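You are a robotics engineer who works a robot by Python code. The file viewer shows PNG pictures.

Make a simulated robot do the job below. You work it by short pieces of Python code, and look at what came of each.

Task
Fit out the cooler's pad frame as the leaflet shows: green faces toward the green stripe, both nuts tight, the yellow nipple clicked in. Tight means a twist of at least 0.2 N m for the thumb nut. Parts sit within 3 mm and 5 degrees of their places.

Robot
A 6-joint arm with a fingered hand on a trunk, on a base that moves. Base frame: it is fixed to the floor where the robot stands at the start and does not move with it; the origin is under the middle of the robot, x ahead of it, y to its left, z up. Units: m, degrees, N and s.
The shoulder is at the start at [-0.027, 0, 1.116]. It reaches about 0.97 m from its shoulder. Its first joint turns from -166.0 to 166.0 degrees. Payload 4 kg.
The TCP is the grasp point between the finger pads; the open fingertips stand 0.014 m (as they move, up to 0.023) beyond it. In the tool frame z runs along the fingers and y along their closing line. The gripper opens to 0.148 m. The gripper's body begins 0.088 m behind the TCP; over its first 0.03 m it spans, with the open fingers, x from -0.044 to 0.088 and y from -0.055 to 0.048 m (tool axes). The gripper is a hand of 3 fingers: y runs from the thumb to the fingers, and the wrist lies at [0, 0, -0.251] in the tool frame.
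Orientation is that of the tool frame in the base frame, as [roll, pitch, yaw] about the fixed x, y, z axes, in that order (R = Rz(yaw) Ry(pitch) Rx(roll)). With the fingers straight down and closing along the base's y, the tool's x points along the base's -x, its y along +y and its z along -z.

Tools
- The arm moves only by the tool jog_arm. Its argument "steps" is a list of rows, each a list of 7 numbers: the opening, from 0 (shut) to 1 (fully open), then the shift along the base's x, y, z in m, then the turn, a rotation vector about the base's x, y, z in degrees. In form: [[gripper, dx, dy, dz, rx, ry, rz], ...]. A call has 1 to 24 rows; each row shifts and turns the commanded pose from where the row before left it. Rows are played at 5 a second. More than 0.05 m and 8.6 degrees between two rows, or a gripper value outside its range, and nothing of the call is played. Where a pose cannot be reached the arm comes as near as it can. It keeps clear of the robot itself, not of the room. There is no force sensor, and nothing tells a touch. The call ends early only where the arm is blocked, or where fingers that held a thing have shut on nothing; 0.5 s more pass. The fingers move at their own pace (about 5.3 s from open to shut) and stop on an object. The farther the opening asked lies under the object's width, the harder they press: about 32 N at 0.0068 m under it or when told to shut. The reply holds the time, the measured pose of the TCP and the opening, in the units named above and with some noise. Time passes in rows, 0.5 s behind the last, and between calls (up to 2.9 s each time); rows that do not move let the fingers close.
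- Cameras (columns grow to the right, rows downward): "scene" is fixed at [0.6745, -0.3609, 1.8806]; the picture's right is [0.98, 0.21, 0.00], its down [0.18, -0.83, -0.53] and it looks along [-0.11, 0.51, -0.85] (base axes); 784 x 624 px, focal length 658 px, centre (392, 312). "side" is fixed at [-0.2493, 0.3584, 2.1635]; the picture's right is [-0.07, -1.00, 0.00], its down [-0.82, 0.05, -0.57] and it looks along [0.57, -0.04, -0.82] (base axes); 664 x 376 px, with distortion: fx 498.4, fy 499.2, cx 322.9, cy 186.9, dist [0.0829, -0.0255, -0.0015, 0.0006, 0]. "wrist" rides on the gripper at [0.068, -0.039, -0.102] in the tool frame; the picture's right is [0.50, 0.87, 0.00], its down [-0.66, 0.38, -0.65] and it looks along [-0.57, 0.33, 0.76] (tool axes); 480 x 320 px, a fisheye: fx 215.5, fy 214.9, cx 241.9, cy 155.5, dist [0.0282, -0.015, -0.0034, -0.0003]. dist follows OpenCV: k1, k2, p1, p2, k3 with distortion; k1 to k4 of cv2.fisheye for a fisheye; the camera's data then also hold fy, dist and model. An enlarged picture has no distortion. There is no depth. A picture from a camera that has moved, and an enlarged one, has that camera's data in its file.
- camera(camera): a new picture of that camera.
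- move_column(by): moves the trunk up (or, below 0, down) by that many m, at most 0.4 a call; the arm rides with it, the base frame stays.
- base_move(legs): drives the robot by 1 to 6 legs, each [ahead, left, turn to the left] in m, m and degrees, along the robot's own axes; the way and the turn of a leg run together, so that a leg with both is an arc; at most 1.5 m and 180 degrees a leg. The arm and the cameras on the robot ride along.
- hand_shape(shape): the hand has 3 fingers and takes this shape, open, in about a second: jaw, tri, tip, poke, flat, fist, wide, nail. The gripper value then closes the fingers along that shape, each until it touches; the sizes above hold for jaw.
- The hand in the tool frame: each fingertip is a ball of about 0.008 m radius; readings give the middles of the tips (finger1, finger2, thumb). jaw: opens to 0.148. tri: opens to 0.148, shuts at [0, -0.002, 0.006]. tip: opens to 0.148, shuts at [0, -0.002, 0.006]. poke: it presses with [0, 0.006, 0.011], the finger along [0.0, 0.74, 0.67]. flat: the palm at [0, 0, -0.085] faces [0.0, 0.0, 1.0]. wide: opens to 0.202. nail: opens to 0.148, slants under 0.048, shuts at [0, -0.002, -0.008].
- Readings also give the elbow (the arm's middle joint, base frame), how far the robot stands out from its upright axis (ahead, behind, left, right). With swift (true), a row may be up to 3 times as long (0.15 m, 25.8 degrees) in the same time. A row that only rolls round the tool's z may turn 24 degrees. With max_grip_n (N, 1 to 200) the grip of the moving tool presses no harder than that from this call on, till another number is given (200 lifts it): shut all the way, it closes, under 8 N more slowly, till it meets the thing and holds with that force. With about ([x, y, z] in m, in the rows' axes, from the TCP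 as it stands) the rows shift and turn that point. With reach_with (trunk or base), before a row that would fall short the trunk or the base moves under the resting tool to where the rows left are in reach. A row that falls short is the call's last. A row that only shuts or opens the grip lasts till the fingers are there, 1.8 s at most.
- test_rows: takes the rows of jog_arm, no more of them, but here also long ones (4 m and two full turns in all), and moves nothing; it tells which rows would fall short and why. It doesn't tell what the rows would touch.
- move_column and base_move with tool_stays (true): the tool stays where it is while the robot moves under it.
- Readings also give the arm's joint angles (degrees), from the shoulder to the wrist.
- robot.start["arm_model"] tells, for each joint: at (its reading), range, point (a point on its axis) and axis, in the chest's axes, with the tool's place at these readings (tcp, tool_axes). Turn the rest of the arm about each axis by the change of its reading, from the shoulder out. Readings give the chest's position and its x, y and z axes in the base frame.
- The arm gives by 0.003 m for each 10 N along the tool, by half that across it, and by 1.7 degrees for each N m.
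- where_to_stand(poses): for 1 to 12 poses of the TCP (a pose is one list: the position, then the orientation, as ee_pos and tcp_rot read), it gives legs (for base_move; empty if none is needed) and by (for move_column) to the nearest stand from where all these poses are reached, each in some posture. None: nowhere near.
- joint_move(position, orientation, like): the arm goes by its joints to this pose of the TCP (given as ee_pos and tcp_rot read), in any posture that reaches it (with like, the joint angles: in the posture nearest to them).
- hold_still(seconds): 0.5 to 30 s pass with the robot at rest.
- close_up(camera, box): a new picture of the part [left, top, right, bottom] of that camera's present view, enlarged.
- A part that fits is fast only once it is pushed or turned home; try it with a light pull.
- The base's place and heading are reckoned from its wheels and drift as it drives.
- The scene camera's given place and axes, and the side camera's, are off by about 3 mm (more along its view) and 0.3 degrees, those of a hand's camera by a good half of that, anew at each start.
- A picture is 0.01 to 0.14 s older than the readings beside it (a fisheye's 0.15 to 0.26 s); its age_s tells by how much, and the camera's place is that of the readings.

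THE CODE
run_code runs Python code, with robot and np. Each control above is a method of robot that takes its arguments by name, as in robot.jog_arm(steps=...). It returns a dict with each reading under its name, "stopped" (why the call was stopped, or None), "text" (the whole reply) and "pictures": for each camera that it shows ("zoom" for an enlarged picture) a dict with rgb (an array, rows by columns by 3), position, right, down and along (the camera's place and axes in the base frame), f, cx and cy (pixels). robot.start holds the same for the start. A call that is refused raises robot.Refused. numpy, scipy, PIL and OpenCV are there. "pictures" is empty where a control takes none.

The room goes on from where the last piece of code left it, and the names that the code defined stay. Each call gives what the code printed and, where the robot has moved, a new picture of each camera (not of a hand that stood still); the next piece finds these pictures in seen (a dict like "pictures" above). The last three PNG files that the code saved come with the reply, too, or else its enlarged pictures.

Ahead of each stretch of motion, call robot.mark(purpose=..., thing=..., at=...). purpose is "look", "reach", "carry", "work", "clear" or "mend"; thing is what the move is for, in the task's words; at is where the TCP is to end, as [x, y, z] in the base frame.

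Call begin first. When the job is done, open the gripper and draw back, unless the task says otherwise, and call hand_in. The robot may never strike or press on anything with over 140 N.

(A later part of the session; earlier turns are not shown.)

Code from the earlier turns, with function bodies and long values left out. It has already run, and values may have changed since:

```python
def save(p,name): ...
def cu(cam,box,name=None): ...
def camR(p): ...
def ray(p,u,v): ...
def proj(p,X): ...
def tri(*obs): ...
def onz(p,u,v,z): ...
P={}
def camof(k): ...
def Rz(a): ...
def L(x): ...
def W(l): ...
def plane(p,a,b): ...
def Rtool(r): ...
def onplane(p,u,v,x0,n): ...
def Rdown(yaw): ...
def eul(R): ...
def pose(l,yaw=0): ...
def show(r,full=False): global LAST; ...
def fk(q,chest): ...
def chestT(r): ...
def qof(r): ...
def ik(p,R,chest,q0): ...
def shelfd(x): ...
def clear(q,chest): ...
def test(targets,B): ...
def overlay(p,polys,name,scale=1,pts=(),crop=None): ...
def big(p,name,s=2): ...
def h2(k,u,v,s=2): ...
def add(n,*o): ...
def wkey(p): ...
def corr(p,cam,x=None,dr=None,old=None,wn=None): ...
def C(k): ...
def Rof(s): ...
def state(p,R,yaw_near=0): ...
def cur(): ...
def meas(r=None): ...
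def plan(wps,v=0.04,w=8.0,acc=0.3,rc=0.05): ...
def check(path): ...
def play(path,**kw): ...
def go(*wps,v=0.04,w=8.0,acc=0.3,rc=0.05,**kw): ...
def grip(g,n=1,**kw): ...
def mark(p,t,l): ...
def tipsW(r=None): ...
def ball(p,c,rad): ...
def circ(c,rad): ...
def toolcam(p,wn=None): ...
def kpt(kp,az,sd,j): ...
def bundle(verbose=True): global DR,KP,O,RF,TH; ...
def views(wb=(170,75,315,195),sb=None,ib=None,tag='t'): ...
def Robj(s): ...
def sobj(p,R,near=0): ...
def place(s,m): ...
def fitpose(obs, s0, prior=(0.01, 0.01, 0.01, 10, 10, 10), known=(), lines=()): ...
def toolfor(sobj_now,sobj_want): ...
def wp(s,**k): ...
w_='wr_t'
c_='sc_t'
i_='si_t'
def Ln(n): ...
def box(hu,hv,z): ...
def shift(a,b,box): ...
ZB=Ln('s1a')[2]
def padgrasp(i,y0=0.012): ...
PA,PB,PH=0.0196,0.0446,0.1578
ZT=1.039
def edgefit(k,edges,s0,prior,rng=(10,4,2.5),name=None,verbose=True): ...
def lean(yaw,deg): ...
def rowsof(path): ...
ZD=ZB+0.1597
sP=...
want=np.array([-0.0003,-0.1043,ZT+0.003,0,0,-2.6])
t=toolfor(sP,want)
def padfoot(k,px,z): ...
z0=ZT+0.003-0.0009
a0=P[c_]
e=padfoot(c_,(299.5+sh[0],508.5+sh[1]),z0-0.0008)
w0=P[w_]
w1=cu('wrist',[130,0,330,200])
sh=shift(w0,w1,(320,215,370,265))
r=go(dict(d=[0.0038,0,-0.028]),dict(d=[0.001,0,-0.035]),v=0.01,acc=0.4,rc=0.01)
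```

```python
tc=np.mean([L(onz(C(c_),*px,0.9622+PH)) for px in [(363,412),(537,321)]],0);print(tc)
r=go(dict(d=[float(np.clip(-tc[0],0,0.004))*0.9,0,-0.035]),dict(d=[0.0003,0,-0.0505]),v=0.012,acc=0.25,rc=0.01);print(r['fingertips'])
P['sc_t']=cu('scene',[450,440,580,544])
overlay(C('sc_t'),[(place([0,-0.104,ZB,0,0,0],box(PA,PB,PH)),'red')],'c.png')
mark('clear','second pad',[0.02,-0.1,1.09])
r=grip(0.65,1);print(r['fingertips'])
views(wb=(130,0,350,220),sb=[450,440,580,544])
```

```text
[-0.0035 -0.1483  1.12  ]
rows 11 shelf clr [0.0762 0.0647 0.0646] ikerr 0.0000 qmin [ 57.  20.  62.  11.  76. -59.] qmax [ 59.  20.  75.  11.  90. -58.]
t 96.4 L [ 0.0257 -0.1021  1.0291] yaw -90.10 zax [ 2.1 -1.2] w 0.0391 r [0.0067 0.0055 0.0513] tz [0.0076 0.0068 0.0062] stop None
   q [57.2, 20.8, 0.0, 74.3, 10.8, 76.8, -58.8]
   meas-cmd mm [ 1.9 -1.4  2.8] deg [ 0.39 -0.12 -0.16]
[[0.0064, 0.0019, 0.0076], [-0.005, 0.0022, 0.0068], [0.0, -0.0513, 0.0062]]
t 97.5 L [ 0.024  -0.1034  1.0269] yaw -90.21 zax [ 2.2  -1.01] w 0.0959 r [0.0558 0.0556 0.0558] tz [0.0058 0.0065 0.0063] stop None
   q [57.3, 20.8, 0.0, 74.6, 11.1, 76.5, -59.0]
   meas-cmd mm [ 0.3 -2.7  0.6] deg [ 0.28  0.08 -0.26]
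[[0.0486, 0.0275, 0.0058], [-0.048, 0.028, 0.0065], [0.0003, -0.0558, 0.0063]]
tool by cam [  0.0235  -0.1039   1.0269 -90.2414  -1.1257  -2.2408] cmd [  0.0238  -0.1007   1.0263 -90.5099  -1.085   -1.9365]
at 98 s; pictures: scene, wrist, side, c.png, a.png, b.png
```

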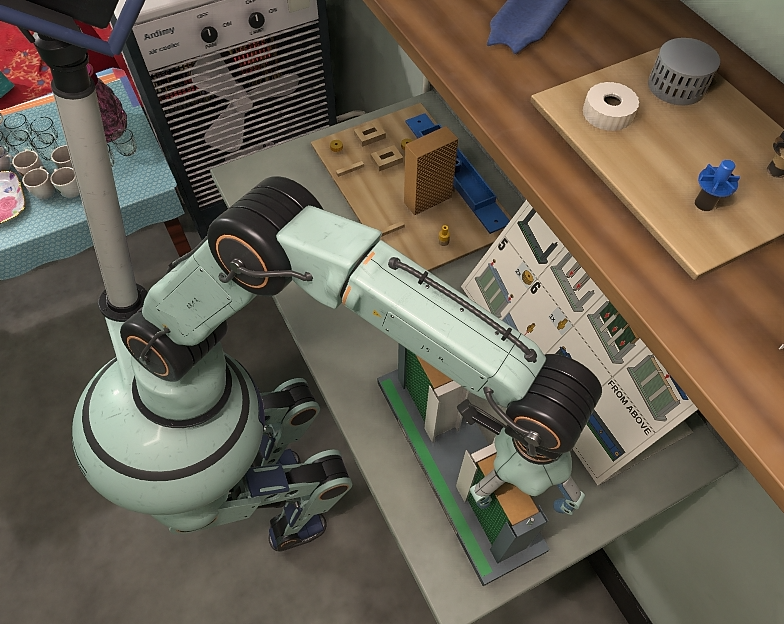

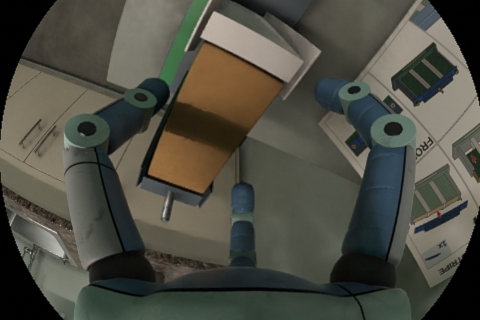

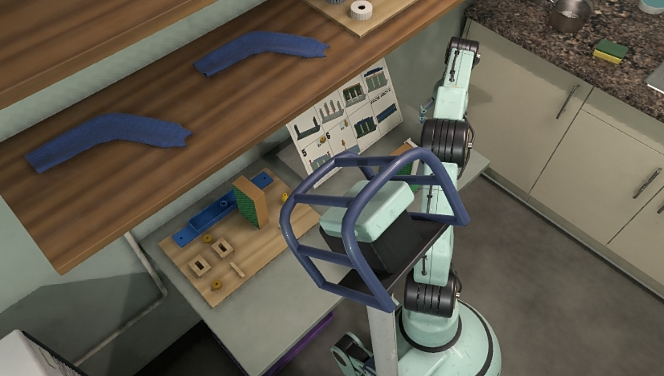

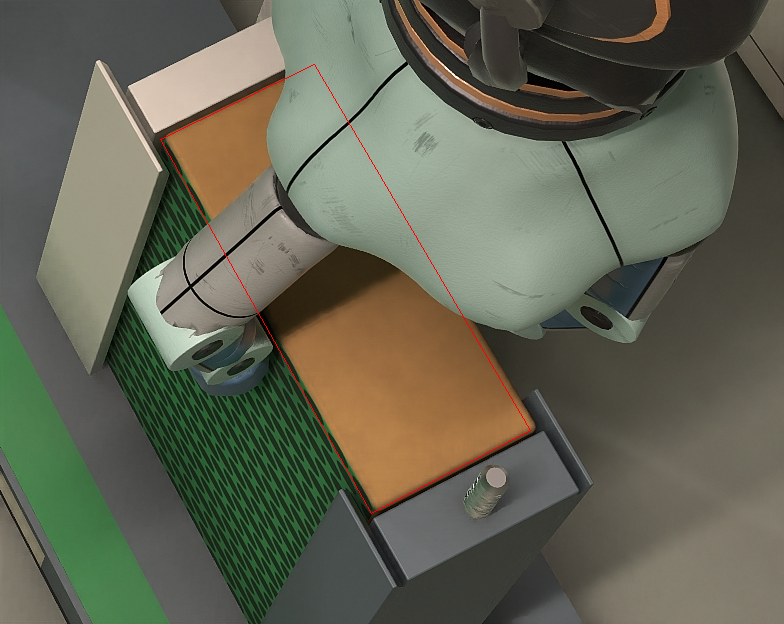

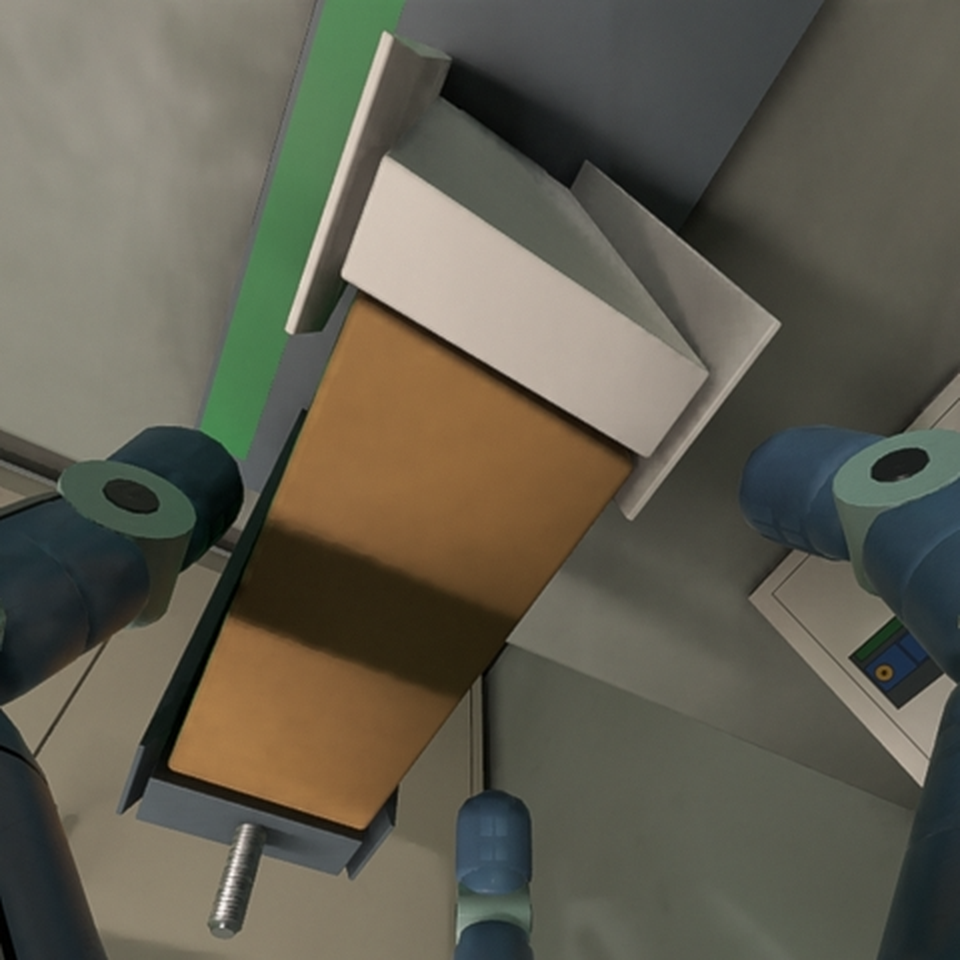

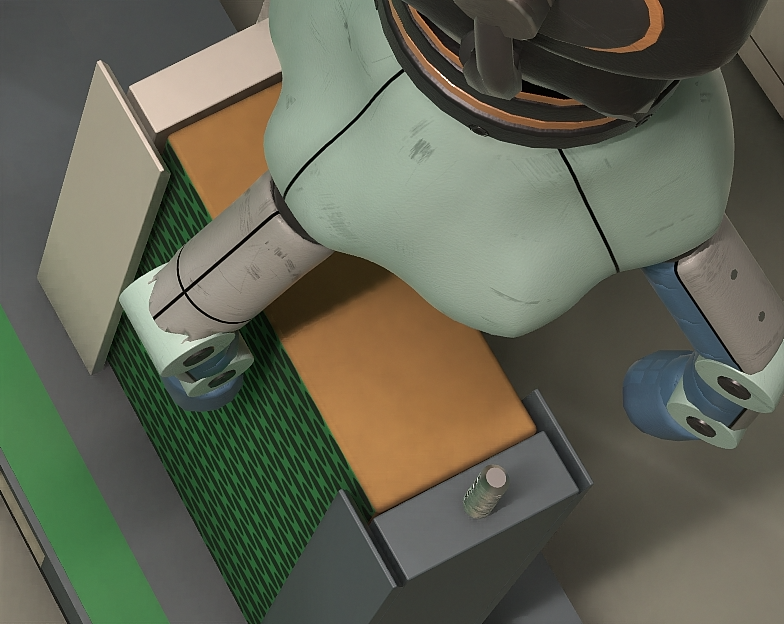

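```python
tp,yw=padgrasp(2,0.019);la=lean(yw,3);print(tp,yw,la)
mark('reach','third pad',[tp[0],tp[1],1.022])
r=go(dict(l=[0.012,-0.1,1.088]),dict(l=[-0.01,0.24,1.088],yaw=-135,g=0.68),dict(l=[0.07,0.39,1.053],yaw=-158,a=la[0],b=la[1]),dict(l=[tp[0]-0.0012,tp[1]+0.002,1.052],yaw=yw),rc=[0.025,0.05,0.06],v=0.042,acc=0.25)
r=go(dict(z=1.022),v=0.012,acc=0.4)
r=grip(0,3,max_grip_n=7);print(r['fingertips'])
views(wb=(130,0,330,200),sb=[365,112,495,216],ib=[200,165,310,227])
```

```text
[0.2088 0.4806 1.0264] -173.52941680433787 [-2.9809 -0.3381]
rows 21 shelf clr [0.0475 0.0638 0.0635] ikerr 0.0000 qmin [-19. -20.  70.  -7.  73. -59.] qmax [ 59.  20. 112.  11.  84. 103.]
t 102.2 L [0.2076 0.4815 1.0531] yaw -173.64 zax [ 0.33 -2.98] w 0.0996 r [0.0579 0.0581 0.0581] tz [0.007  0.0057 0.0059] stop None
   q [-19.1, 16.6, 0.0, 70.4, -6.8, 82.9, 103.2]
   meas-cmd mm [-0.  -1.1  1.1] deg [-0.11 -0.    0.01]
rows 5 shelf clr [0.0523 0.0762 0.0759] ikerr 0.0000 qmin [-19.  16.  71.  -7.  78. 103.] qmax [-19.  17.  75.  -7.  82. 104.]
t 103.4 L [0.2077 0.4792 1.0221] yaw -173.64 zax [ 0.33 -2.98] w 0.0996 r [0.0579 0.0581 0.0581] tz [0.007  0.0057 0.0059] stop None
   q [-18.7, 16.9, 0.0, 74.9, -6.8, 78.2, 103.3]
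   meas-cmd mm [ 0.1 -3.4  0.1] deg [-0.11 -0.    0.01]
t 108.2 L [0.208  0.4793 1.0222] yaw -173.64 zax [ 0.33 -2.98] w 0.0396 r [0.0061 0.0061 0.0504] tz [0.0063 0.0056 0.005 ] stop None
   q [-18.7, 16.8, 0.0, 74.9, -6.8, 78.2, 103.3]
   meas-cmd mm [ 0.4 -3.3  0.2] deg [-0.11 -0.    0.01]
[[0.0059, 0.0017, 0.0063], [-0.0059, 0.0015, 0.0056], [-0.0002, -0.0504, 0.005]]
tool by cam [   0.2076    0.4796    1.0233 -173.5225   -3.0408   -0.3564] cmd [   0.2076    0.4826    1.022  -173.5294   -2.9809   -0.3381]
at 108 s; pictures: scene, wrist, side, a.png, b.png, c.png
```

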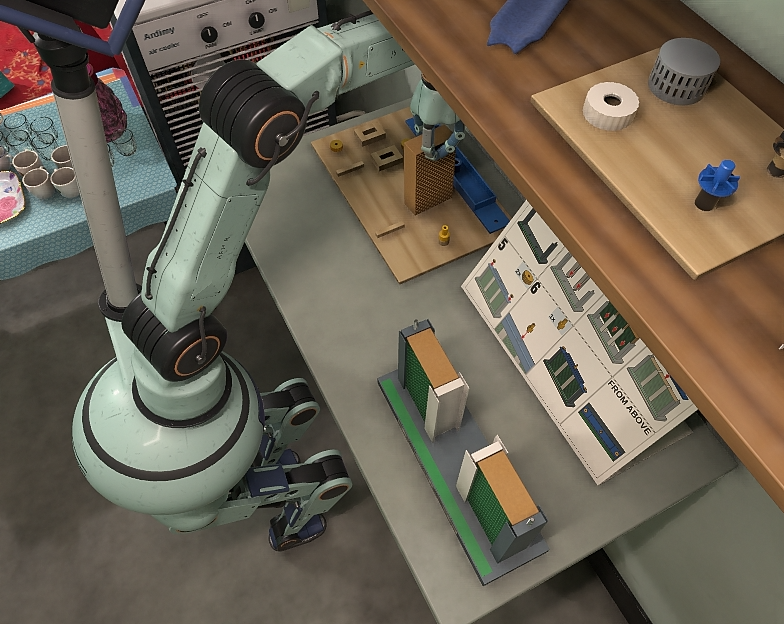

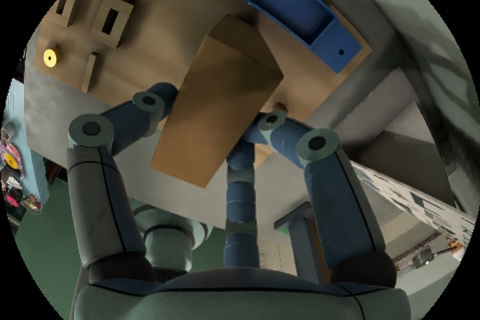

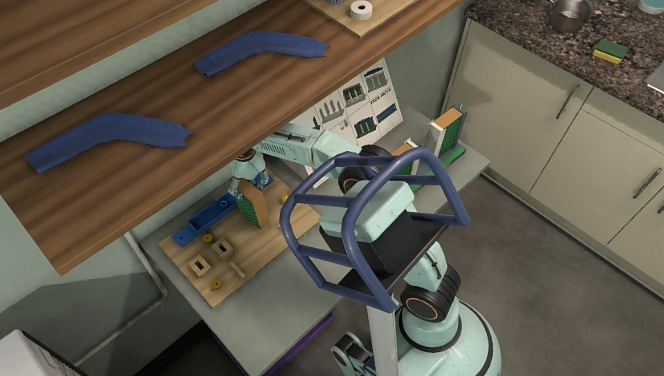

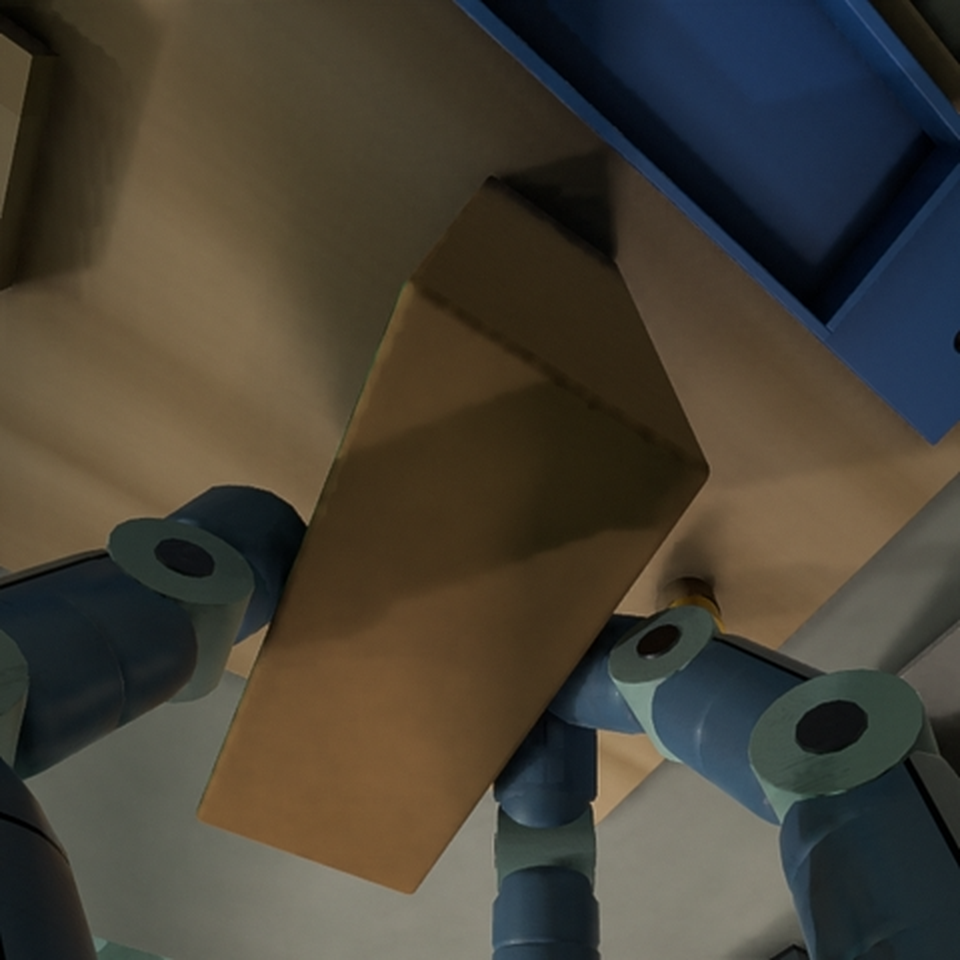

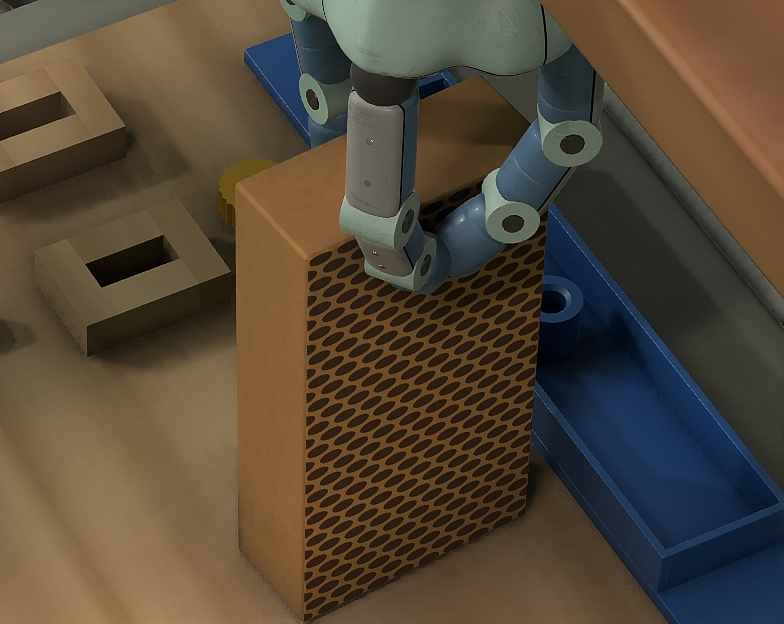

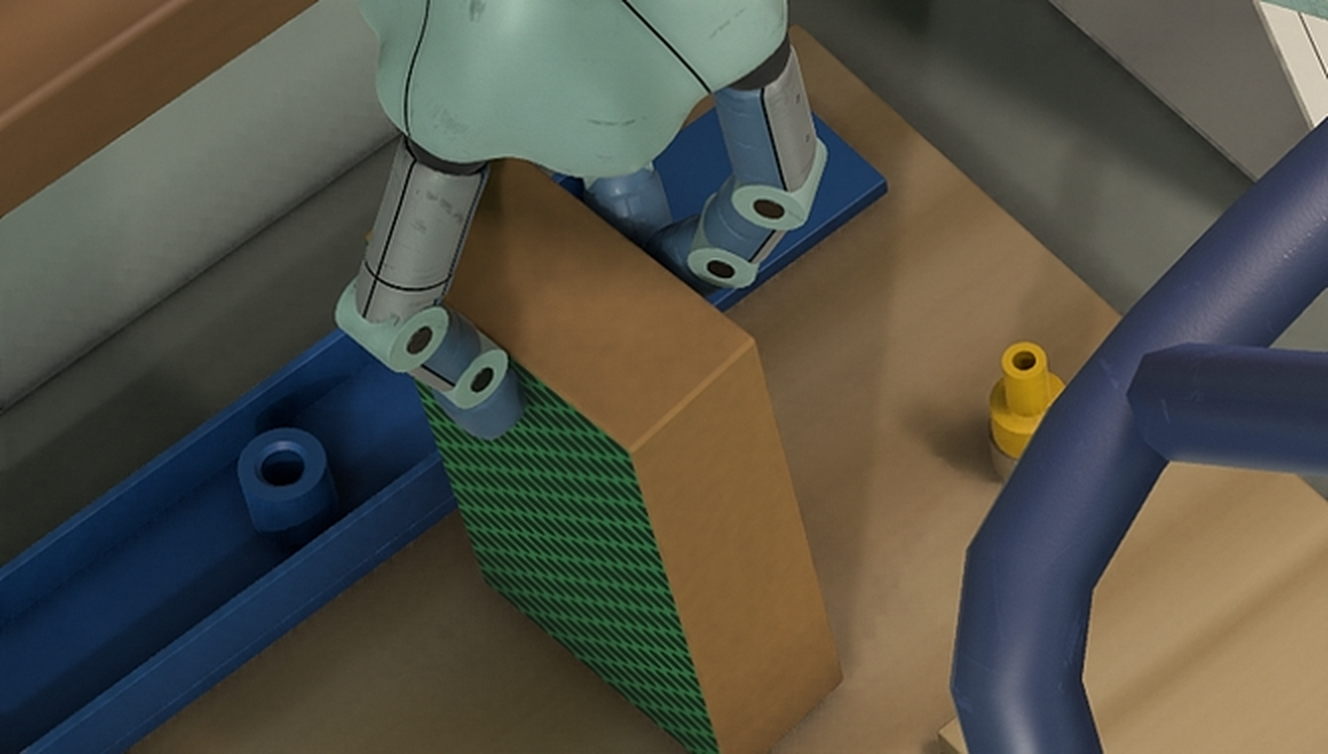

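```python
P['si_boss']=P[i_]
sP=fitpose([((-PA,PB,PH),h2(w_,409,278)),((PA,PB,PH),h2(w_,711,470)),((PA,-PB,PH),h2(w_,412,895)),((-PA,-PB,PH),h2(w_,196,817)),((-PA,PB,0),h2(w_,491,176)),((PA,PB,0),h2(w_,616,262)),
((-PA,-PB,PH),(c_,236,182)),((PA,-PB,PH),(c_,306,261)),((-PA,PB,PH),(c_,479,74)),((-PA,-PB,0),(c_,239,550)),((PA,-PB,0),(c_,304,622)),((PA,PB,0),(c_,526,513)),
((-PA,-PB,PH),h2(i_,633,453)),((PA,-PB,PH),h2(i_,754,338)),((PA,-PB,0),h2(i_,843,681))],[0.2066,0.5,0.869,-83.5,-1,0])
want=np.array([-0.0005,0.0005,ZT+0.008,0,0,-1.0])
t=toolfor(sP,want);want[5]+=-2.6-t[5];t=toolfor(sP,want);print(want,t,'wrist',L(W(t[:3])-0.251*Rof(t)[:,2]))
mark('carry','third pad',[0.024,0,1.03])
path=plan([dict(d=[-0.002,0,0.028]),dict(l=[0.05,0.46,1.051],yaw=-160),dict(l=[-0.052,0.24,1.18],yaw=-110,a=-1,b=t[5]),dict(l=[-0.04,0.04,1.211],yaw=t[3],a=t[4]),dict(l=[t[0],t[1],1.211]),wp(t)],v=0.04,acc=0.22,rc=[0.012,0.06,0.06,0.04,0.015]);print(np.round(path[:,:4],3));m,em,qs=check(path)
assert m.min()>0.045 and len(path)<=24
r=play(path);print(r['fingertips'],r['stands out'])
views(wb=(130,0,330,200),sb=[420,365,550,469])
```

```text
pose [  0.2064   0.4972   0.8698 -83.5095  -2.7507  -0.1321] sd [0.0002 0.0002 0.0002 0.1263 0.0796 0.0685] 
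 wn [-0.3231  0.0563 -1.3125] [-0.0173  0.0134 -0.0157] 
 res [-0.  -0.1 -0.2 -0.2 -0.1 -0.9  0.2  0.1 -0.6 -0.7  0.5  1.5 -0.6  2.1  1.  -1.5  0.3 -0.   0.2 -1.2 -0.4 -0.1 -0.4 -0.2 -0.4 -0.2  1.1  1.2  0.3
 -1.2]
[-0.0005  0.0005  1.047   0.      0.     -2.348 ] [  0.0152  -0.0005   1.1991 -90.0209   0.1786  -2.6   ] wrist [ 0.0038 -0.0012  1.4499]
[[   0.207    0.483    1.031 -173.529]
 [   0.203    0.482    1.047 -173.287]
 [   0.178    0.479    1.05  -171.165]
 [   0.144    0.474    1.05  -168.216]
 [   0.106    0.468    1.051 -164.842]
 [   0.069    0.456    1.055 -160.352]
 [   0.041    0.433    1.067 -154.067]
 [   0.024    0.403    1.084 -147.033]
 [   0.009    0.372    1.103 -139.944]
 [  -0.005    0.341    1.121 -132.854]
 [  -0.02     0.309    1.139 -125.765]
 [  -0.034    0.278    1.157 -118.715]
 [  -0.044    0.244    1.173 -112.312]
 [  -0.049    0.207    1.184 -107.004]
 [  -0.048    0.169    1.191 -102.861]
 [  -0.045    0.13     1.197  -99.023]
 [  -0.043    0.092    1.203  -95.185]
 [  -0.037    0.054    1.208  -91.65 ]
 [  -0.019    0.025    1.211  -90.094]
 [   0.001    0.01     1.211  -90.021]
 [   0.014    0.       1.208  -90.021]
 [   0.015   -0.       1.199  -90.021]]
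rows 22 shelf clr [0.049  0.0568 0.0565] ikerr 0.0000 qmin [-22. -26.  61.  -7.  74. -55.] qmax [ 58.  16. 108.  12. 102. 103.]
t 113.0 L [ 0.0163 -0.0001  1.1983] yaw -89.95 zax [2.6 0.2] w 0.0396 r [0.0061 0.0061 0.0504] tz [0.0063 0.0056 0.005 ] stop None
   q [55.3, 8.7, 0.0, 63.1, 11.8, 100.1, -52.7]
   meas-cmd mm [ 1.1  0.4 -0.8] deg [0.07 0.02 0.  ]
[[0.0059, 0.0017, 0.0063], [-0.0059, 0.0015, 0.0056], [-0.0002, -0.0504, 0.005]] [0.35, 0.316, 0.33, 0.393]
tool by cam [  0.0154  -0.0017   1.1997 -89.9601   0.1453  -2.6039] cmd [  0.0152  -0.0005   1.1991 -90.0209   0.1786  -2.6   ]
at 113 s; pictures: scene, wrist, side, a.png, b.png
```

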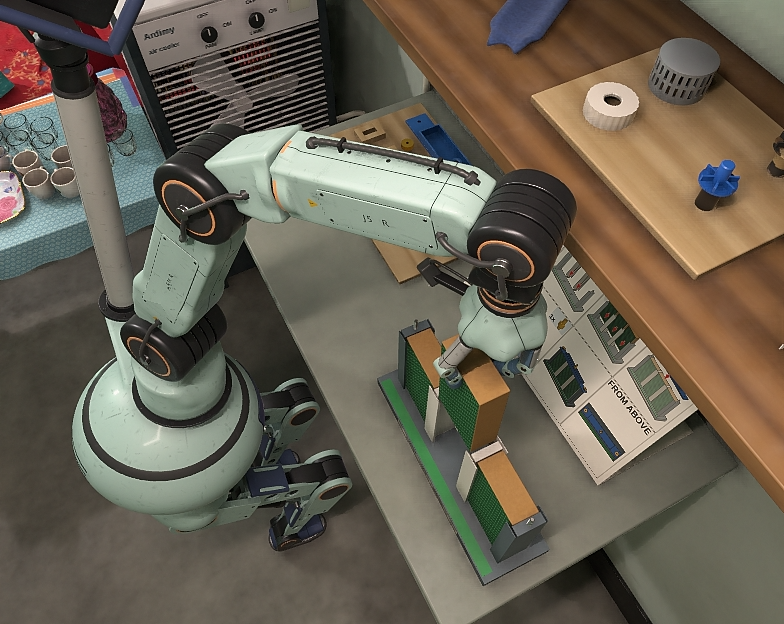

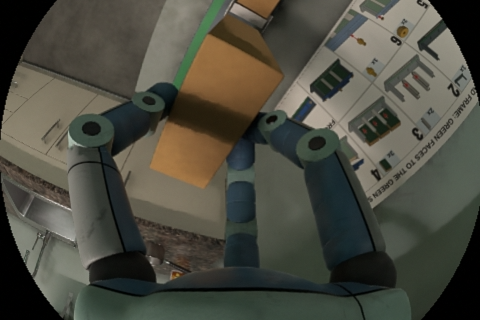

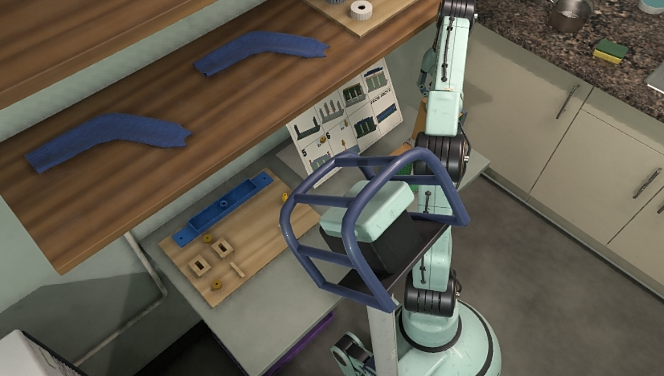

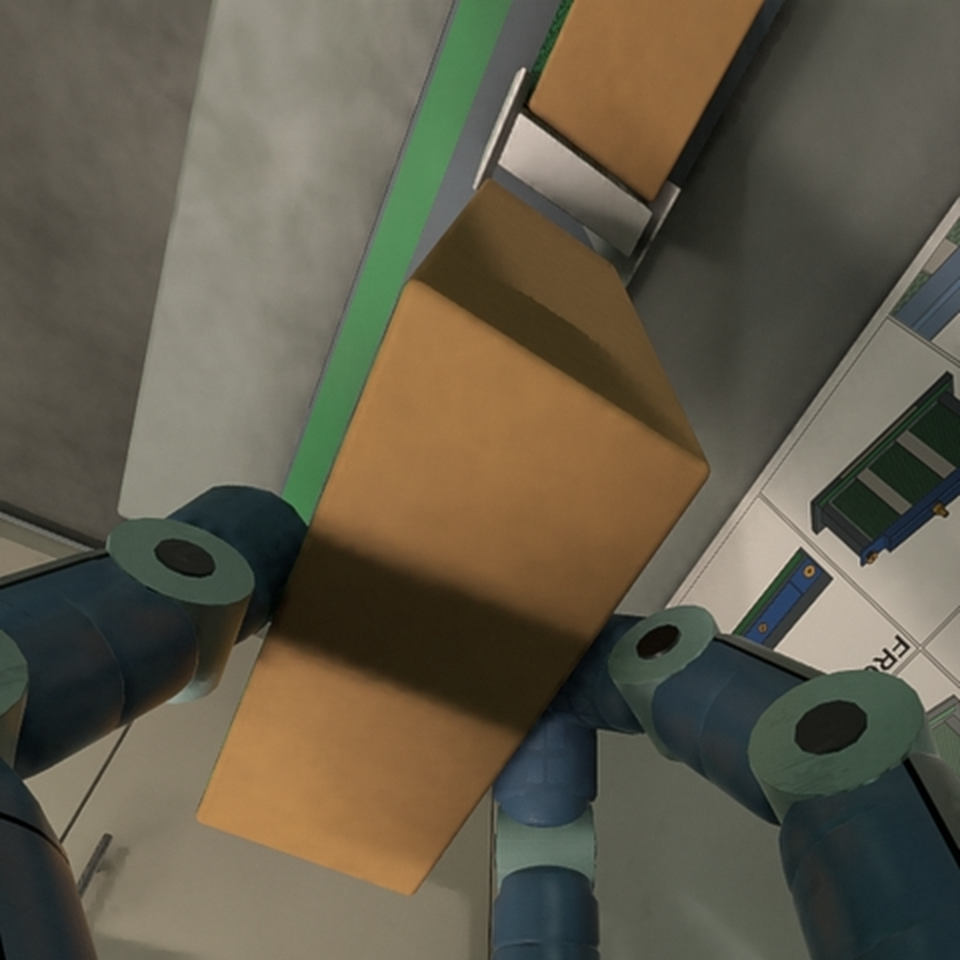

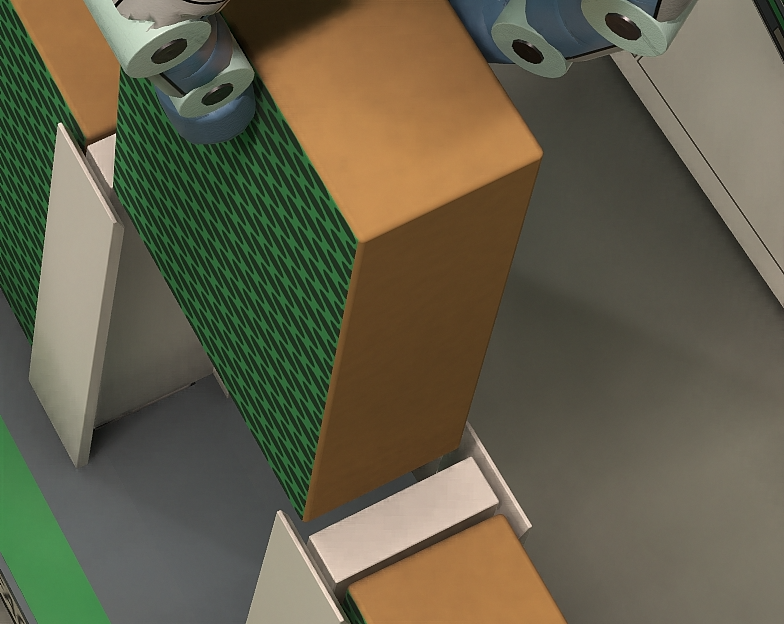

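```python
d1=L(onz(C(c_),86.5,147.5,ZD));d2=L(onz(C(c_),59,123,ZD));d3=L(onz(C(c_),308,537,ZD));d4=L(onz(C(c_),472,457,ZD));print(d1,d2,d3,d4)
kn=[(d1,h2(w_,521,113)),(d2,h2(w_,521,68)),(d1+[0.0417,-0.0119,0],h2(w_,629,257)),(d1+[0,-0.0119,0],h2(w_,497,164))]
sP=fitpose([((-PA,PB,PH),h2(w_,409,278)),((PA,PB,PH),h2(w_,711,469)),((PA,-PB,PH),h2(w_,413,896)),((-PA,-PB,PH),h2(w_,195,819)),((-PA,PB,0),h2(w_,488,179)),((PA,PB,0),h2(w_,612,264)),
((-PA,-PB,PH),(c_,361,244)),((PA,-PB,PH),(c_,544,154)),((-PA,-PB,0),(c_,304,523)),((PA,-PB,0),(c_,459,447)),((-PA,PB,0),(c_,114,190))],want,known=kn)
vb=(d1[1]-0.0119+d3[1])/2;print(vb)
want=sP.copy();want[:3]=[-0.0002,vb,ZD+0.0035]
dd=want[:3]-sP[:3];dd[:2]*=0.7;print(dd);assert np.abs(dd[:2]).max()<0.004
r=go(dict(d=dd),v=0.004,acc=0.5,max_grip_n=5)
views(wb=(130,0,330,200),sb=[420,365,550,469])
overlay(C(c_),[(place(want,box(PA,PB,0)),'red')],'c.png',3,crop=(750,1200,1620,1800))
```

```text
[-0.021   0.0582  1.0378] [-0.0239  0.0665  1.0378] [-0.0207 -0.0464  1.0378] [ 0.0214 -0.0462  1.0378]
pose [-0.0028 -0.0013  1.047   0.1553 -0.2563 -2.1938] sd [0.0002 0.0002 0.0005 0.1177 0.0671 0.0742] 
 wn [ 0.6718  0.0126 -0.763 ] [ 0.0535 -0.0487 -0.0258] 
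 res [-0.5 -0.  -0.4 -0.  -0.4 -0.6  0.6  0.2 -0.7 -1.3  1.   1.1 -0.2 -1.4  0.4  0.5  0.5  1.6  1.   0.7 -1.  -1.7 -1.   0.2  2.  -0.2 -0.6  0.4  0.2
  0.3]
-8.345537339756251e-05
[ 0.0018  0.0008 -0.0057]
rows 3 shelf clr [0.0882 0.0785 0.0632] ikerr 0.0000 qmin [ 55.   8.  64.  12.  99. -53.] qmax [ 55.   8.  65.  12. 100. -53.]
t 114.1 L [ 0.017  -0.0009  1.1948] yaw -90.16 zax [2.5  0.29] w 0.0392 r [0.0058 0.0061 0.0504] tz [0.0071 0.0056 0.005 ] stop None
   q [55.0, 8.7, 0.0, 63.8, 11.7, 99.3, -52.5]
   meas-cmd mm [ 0.  -1.3  1.3] deg [-0.13  0.11  0.1 ]
tool by cam [  0.0163  -0.0009   1.1937 -90.0484   0.2187  -2.6513] cmd [  0.017    0.0004   1.1935 -90.0209   0.1786  -2.6   ]
at 114 s; pictures: scene, wrist, side, a.png, b.png, c.png
```

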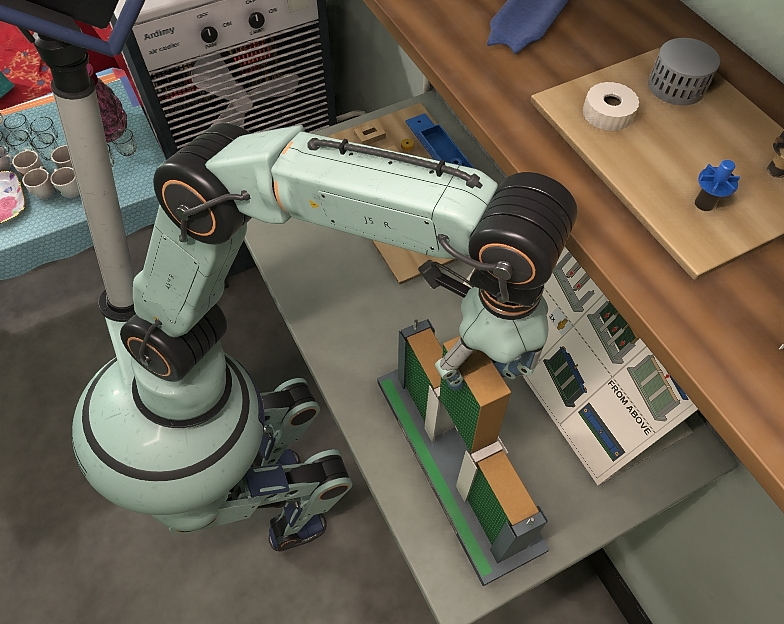

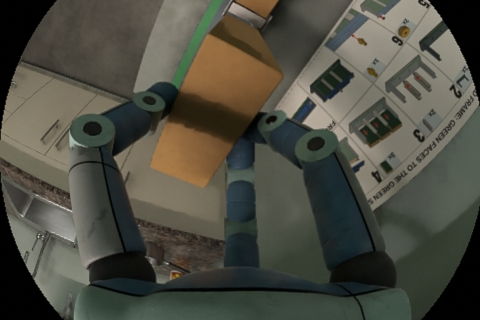

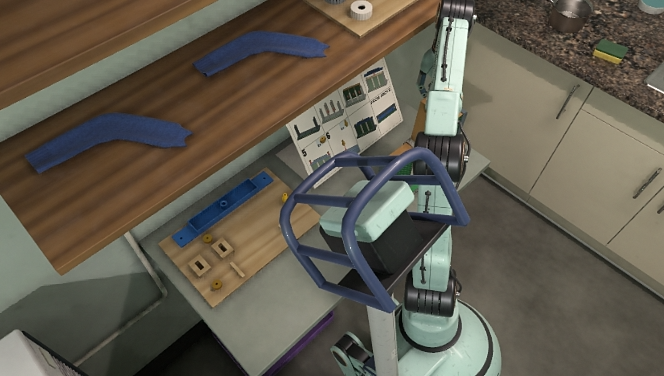

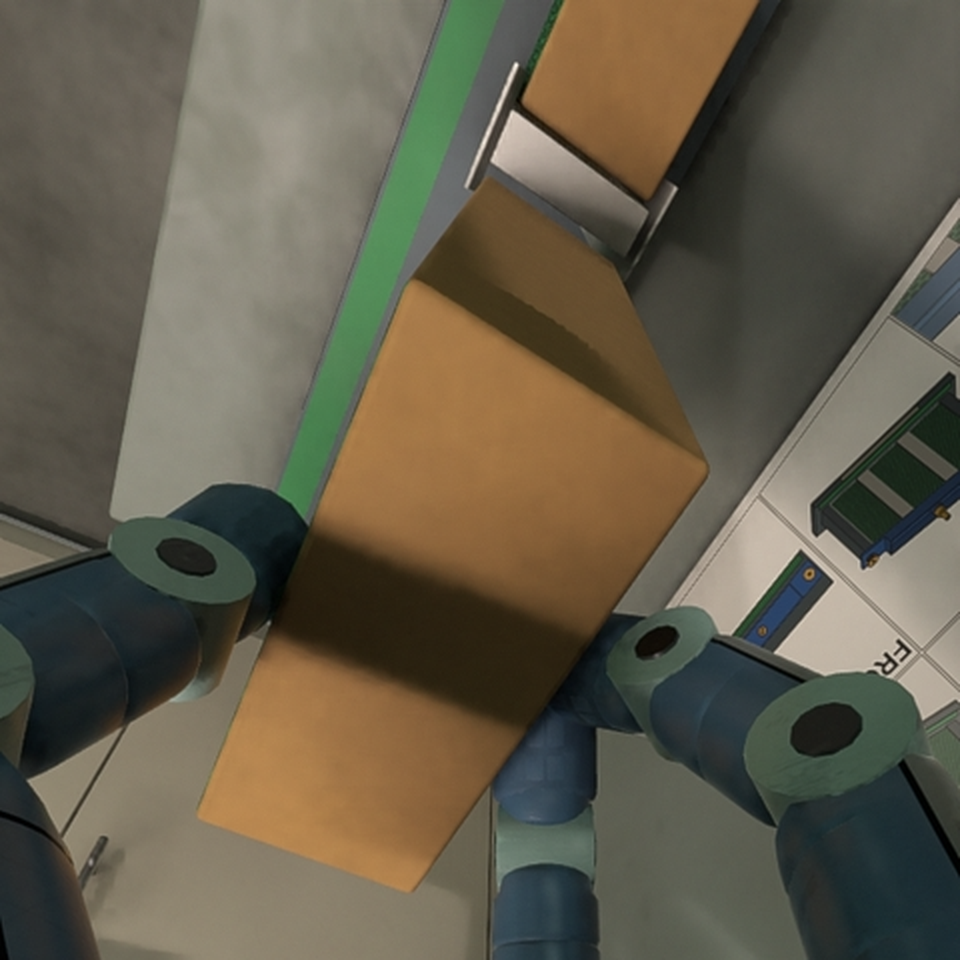

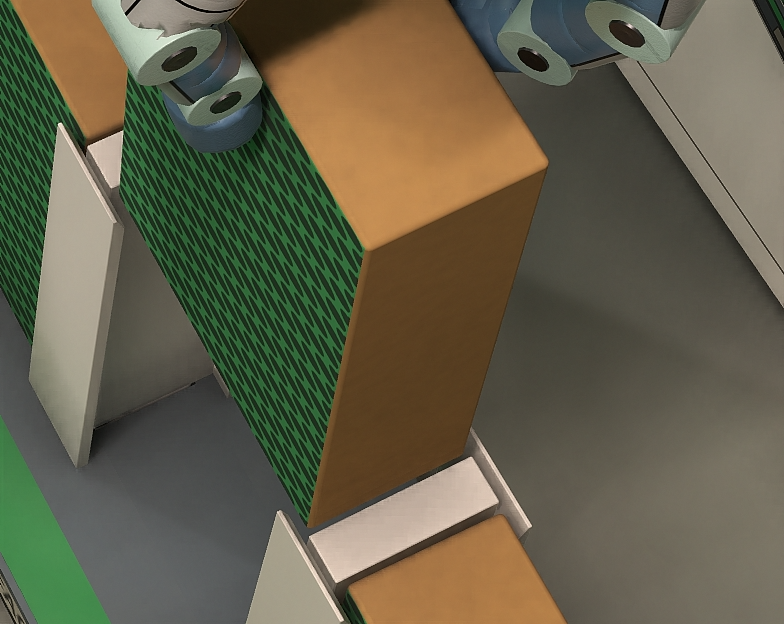

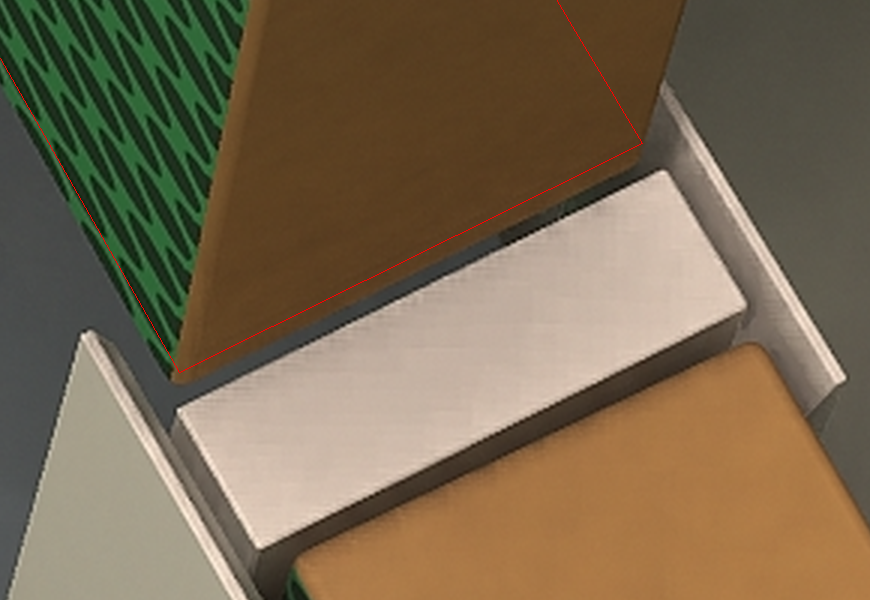

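```python
w0=P[w_]
r=go(dict(d=[0.0005,0.0008,-0.0012]),dict(d=[0.0005,0,-0.015]),v=0.004,acc=0.4,rc=0.0005)
w1=cu('wrist',[130,0,330,200]);sh=shift(w0,w1,(325,205,375,255));print(sh)
assert np.abs(sh[:2]).max()<3 and abs(meas()[2]-cur()[2])<0.0025
r=go(dict(d=[0.003,0,-0.028]),dict(d=[0.001,0,-0.035]),v=0.01,acc=0.4,rc=0.01);print(r['fingertips'],r['stands out'])
views(wb=(130,0,330,200),sb=[420,365,550,469])
```

```text
rows 6 shelf clr [0.0821 0.0703 0.0628] ikerr 0.0000 qmin [ 55.   7.  65.  12.  96. -53.] qmax [ 55.   8.  68.  12.  99. -53.]
t 115.5 L [0.0194 0.0003 1.1779] yaw -90.16 zax [2.5  0.29] w 0.0393 r [0.005  0.0061 0.0504] tz [0.0066 0.0056 0.005 ] stop None
   q [54.4, 7.9, 0.0, 67.6, 11.5, 96.2, -52.6]
   meas-cmd mm [ 1.4 -0.9  0.6] deg [-0.13  0.11  0.1 ]
[2.94 2.74 0.84]
rows 8 shelf clr [0.0753 0.0617 0.0615] ikerr 0.0000 qmin [ 53.   6.  69.  11.  85. -53.] qmax [ 54.   7.  80.  11.  95. -53.]
t 117.4 L [ 0.0228 -0.0003  1.1139] yaw -89.96 zax [2.6 0.3] w 0.0393 r [0.005  0.0061 0.0504] tz [0.0066 0.0056 0.005 ] stop None
   q [52.6, 6.7, 0.0, 79.7, 11.2, 85.2, -53.0]
   meas-cmd mm [ 0.8 -1.5 -0.4] deg [0.07 0.12 0.  ]
[[0.0046, 0.002, 0.0066], [-0.0059, 0.0015, 0.0056], [-0.0002, -0.0504, 0.005]] [0.357, 0.316, 0.33, 0.392]
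tool by cam [  0.0223  -0.0003   1.114  -89.9589   0.1725  -2.5623] cmd [  0.022    0.0012   1.1143 -90.0209   0.1786  -2.6   ]
at 117 s; pictures: scene, wrist, side, a.png, b.png
```

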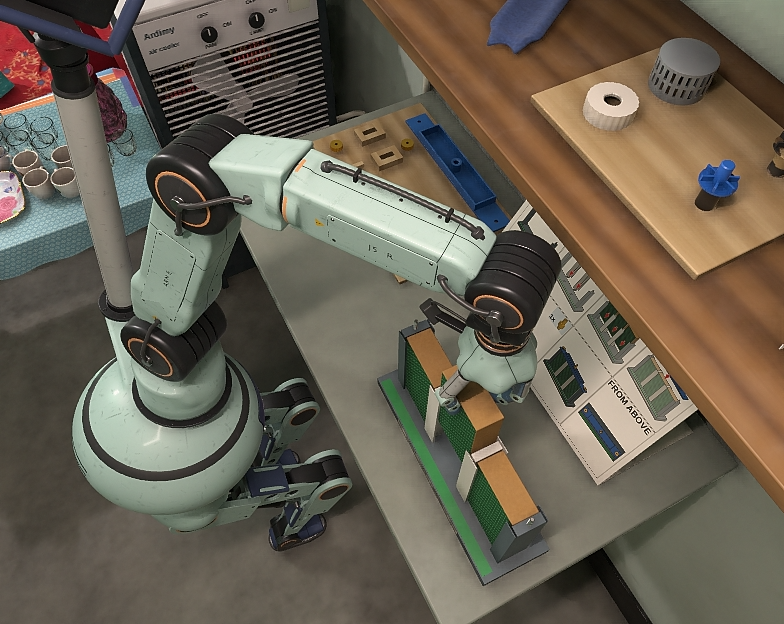

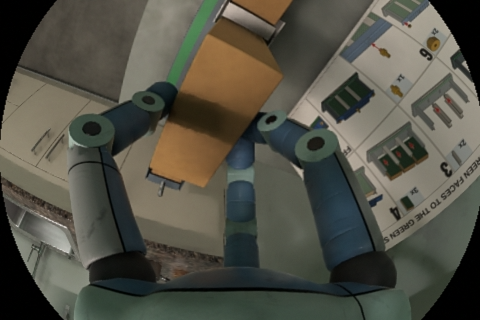

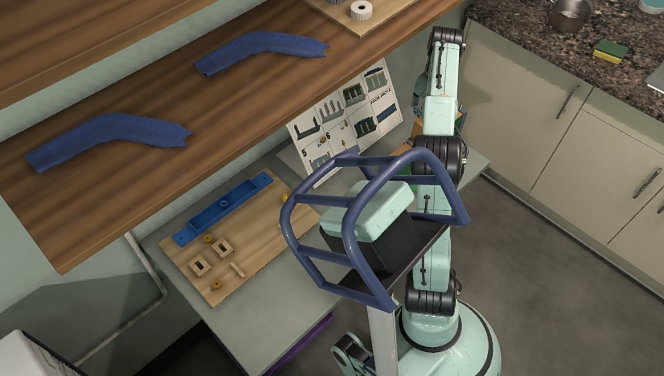

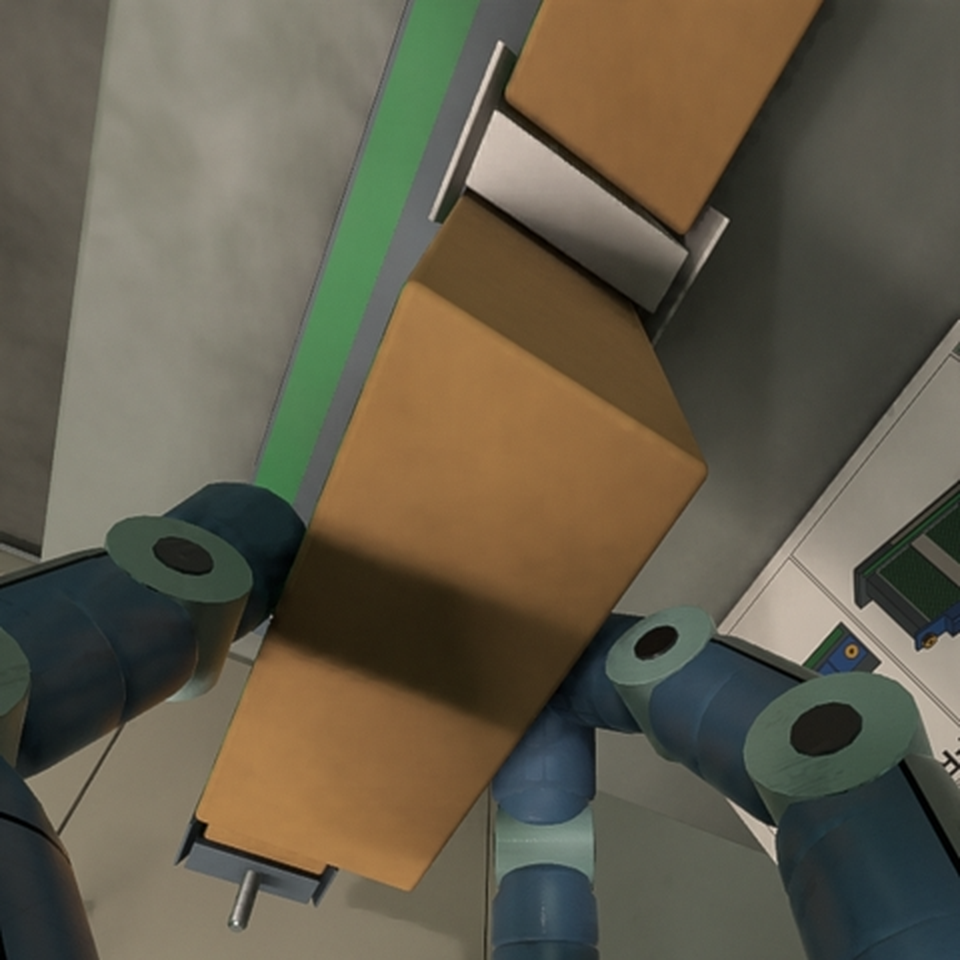

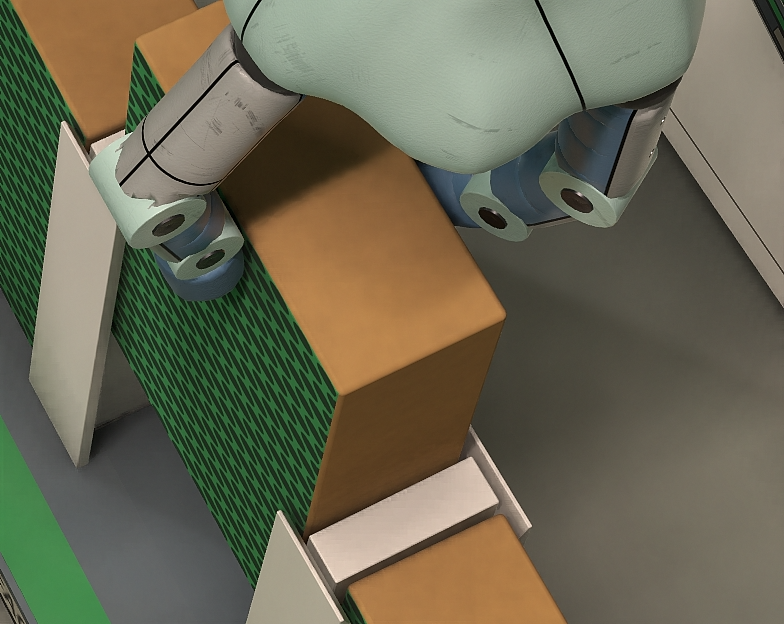

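```python
tc=np.mean([L(onz(C(c_),*px,0.9621+PH)) for px in [(342,397),(506,317)]],0);print(tc)
r=go(dict(d=[float(np.clip(-tc[0],0,0.004))*0.8,0,-0.035]),dict(d=[0.0,0,-0.05]),v=0.012,acc=0.25,rc=0.01);print(r['fingertips'])
mark('clear','third pad',[0.015,0,1.088])
r=grip(0.65,1);print(r['fingertips'])
P['sc_t']=cu('scene',[410,370,540,474]);overlay(C('sc_t'),[(place([0,0,ZB,0,0,0],box(PA,PB,PH)),'red')],'a.png')
P['sc_tray']=cu('scene',[385,105,525,240],'b.png')
P['si_tray']=cu('side',[165,165,280,252]);big(P['si_tray'],'c.png')
```

```text
[-0.0023 -0.045   1.1199]
rows 11 shelf clr [0.0757 0.0626 0.0625] ikerr 0.0000 qmin [ 51.   6.  81.  11.  71. -54.] qmax [ 53.   8.  93.  12.  85. -53.]
t 119.9 L [ 0.025  -0.0009  1.0317] yaw -89.95 zax [2.5 0.1] w 0.0392 r [0.0067 0.0061 0.0504] tz [0.0057 0.0056 0.005 ] stop None
   q [50.8, 8.0, 0.0, 91.5, 11.4, 72.1, -53.7]
   meas-cmd mm [ 1.2 -2.1  2.4] deg [ 0.07 -0.08  0.1 ]
[[0.0063, 0.0022, 0.0057], [-0.0059, 0.0015, 0.0056], [-0.0002, -0.0504, 0.005]]
t 121.4 L [ 0.0246 -0.002   1.0311] yaw -90.05 zax [2.6 0.1] w 0.0996 r [0.0563 0.055  0.0625] tz [0.0055 0.0059 0.0061] stop None
   q [50.8, 8.0, 0.0, 91.7, 11.5, 71.8, -53.8]
   meas-cmd mm [ 0.8 -3.2  1.8] deg [-0.03 -0.08 -0.  ]
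[[0.0489, 0.0279, 0.0055], [-0.0479, 0.027, 0.0059], [-0.0001, -0.0625, 0.0061]]
at 121 s; pictures: scene, wrist, side, a.png, b.png, c.png
```

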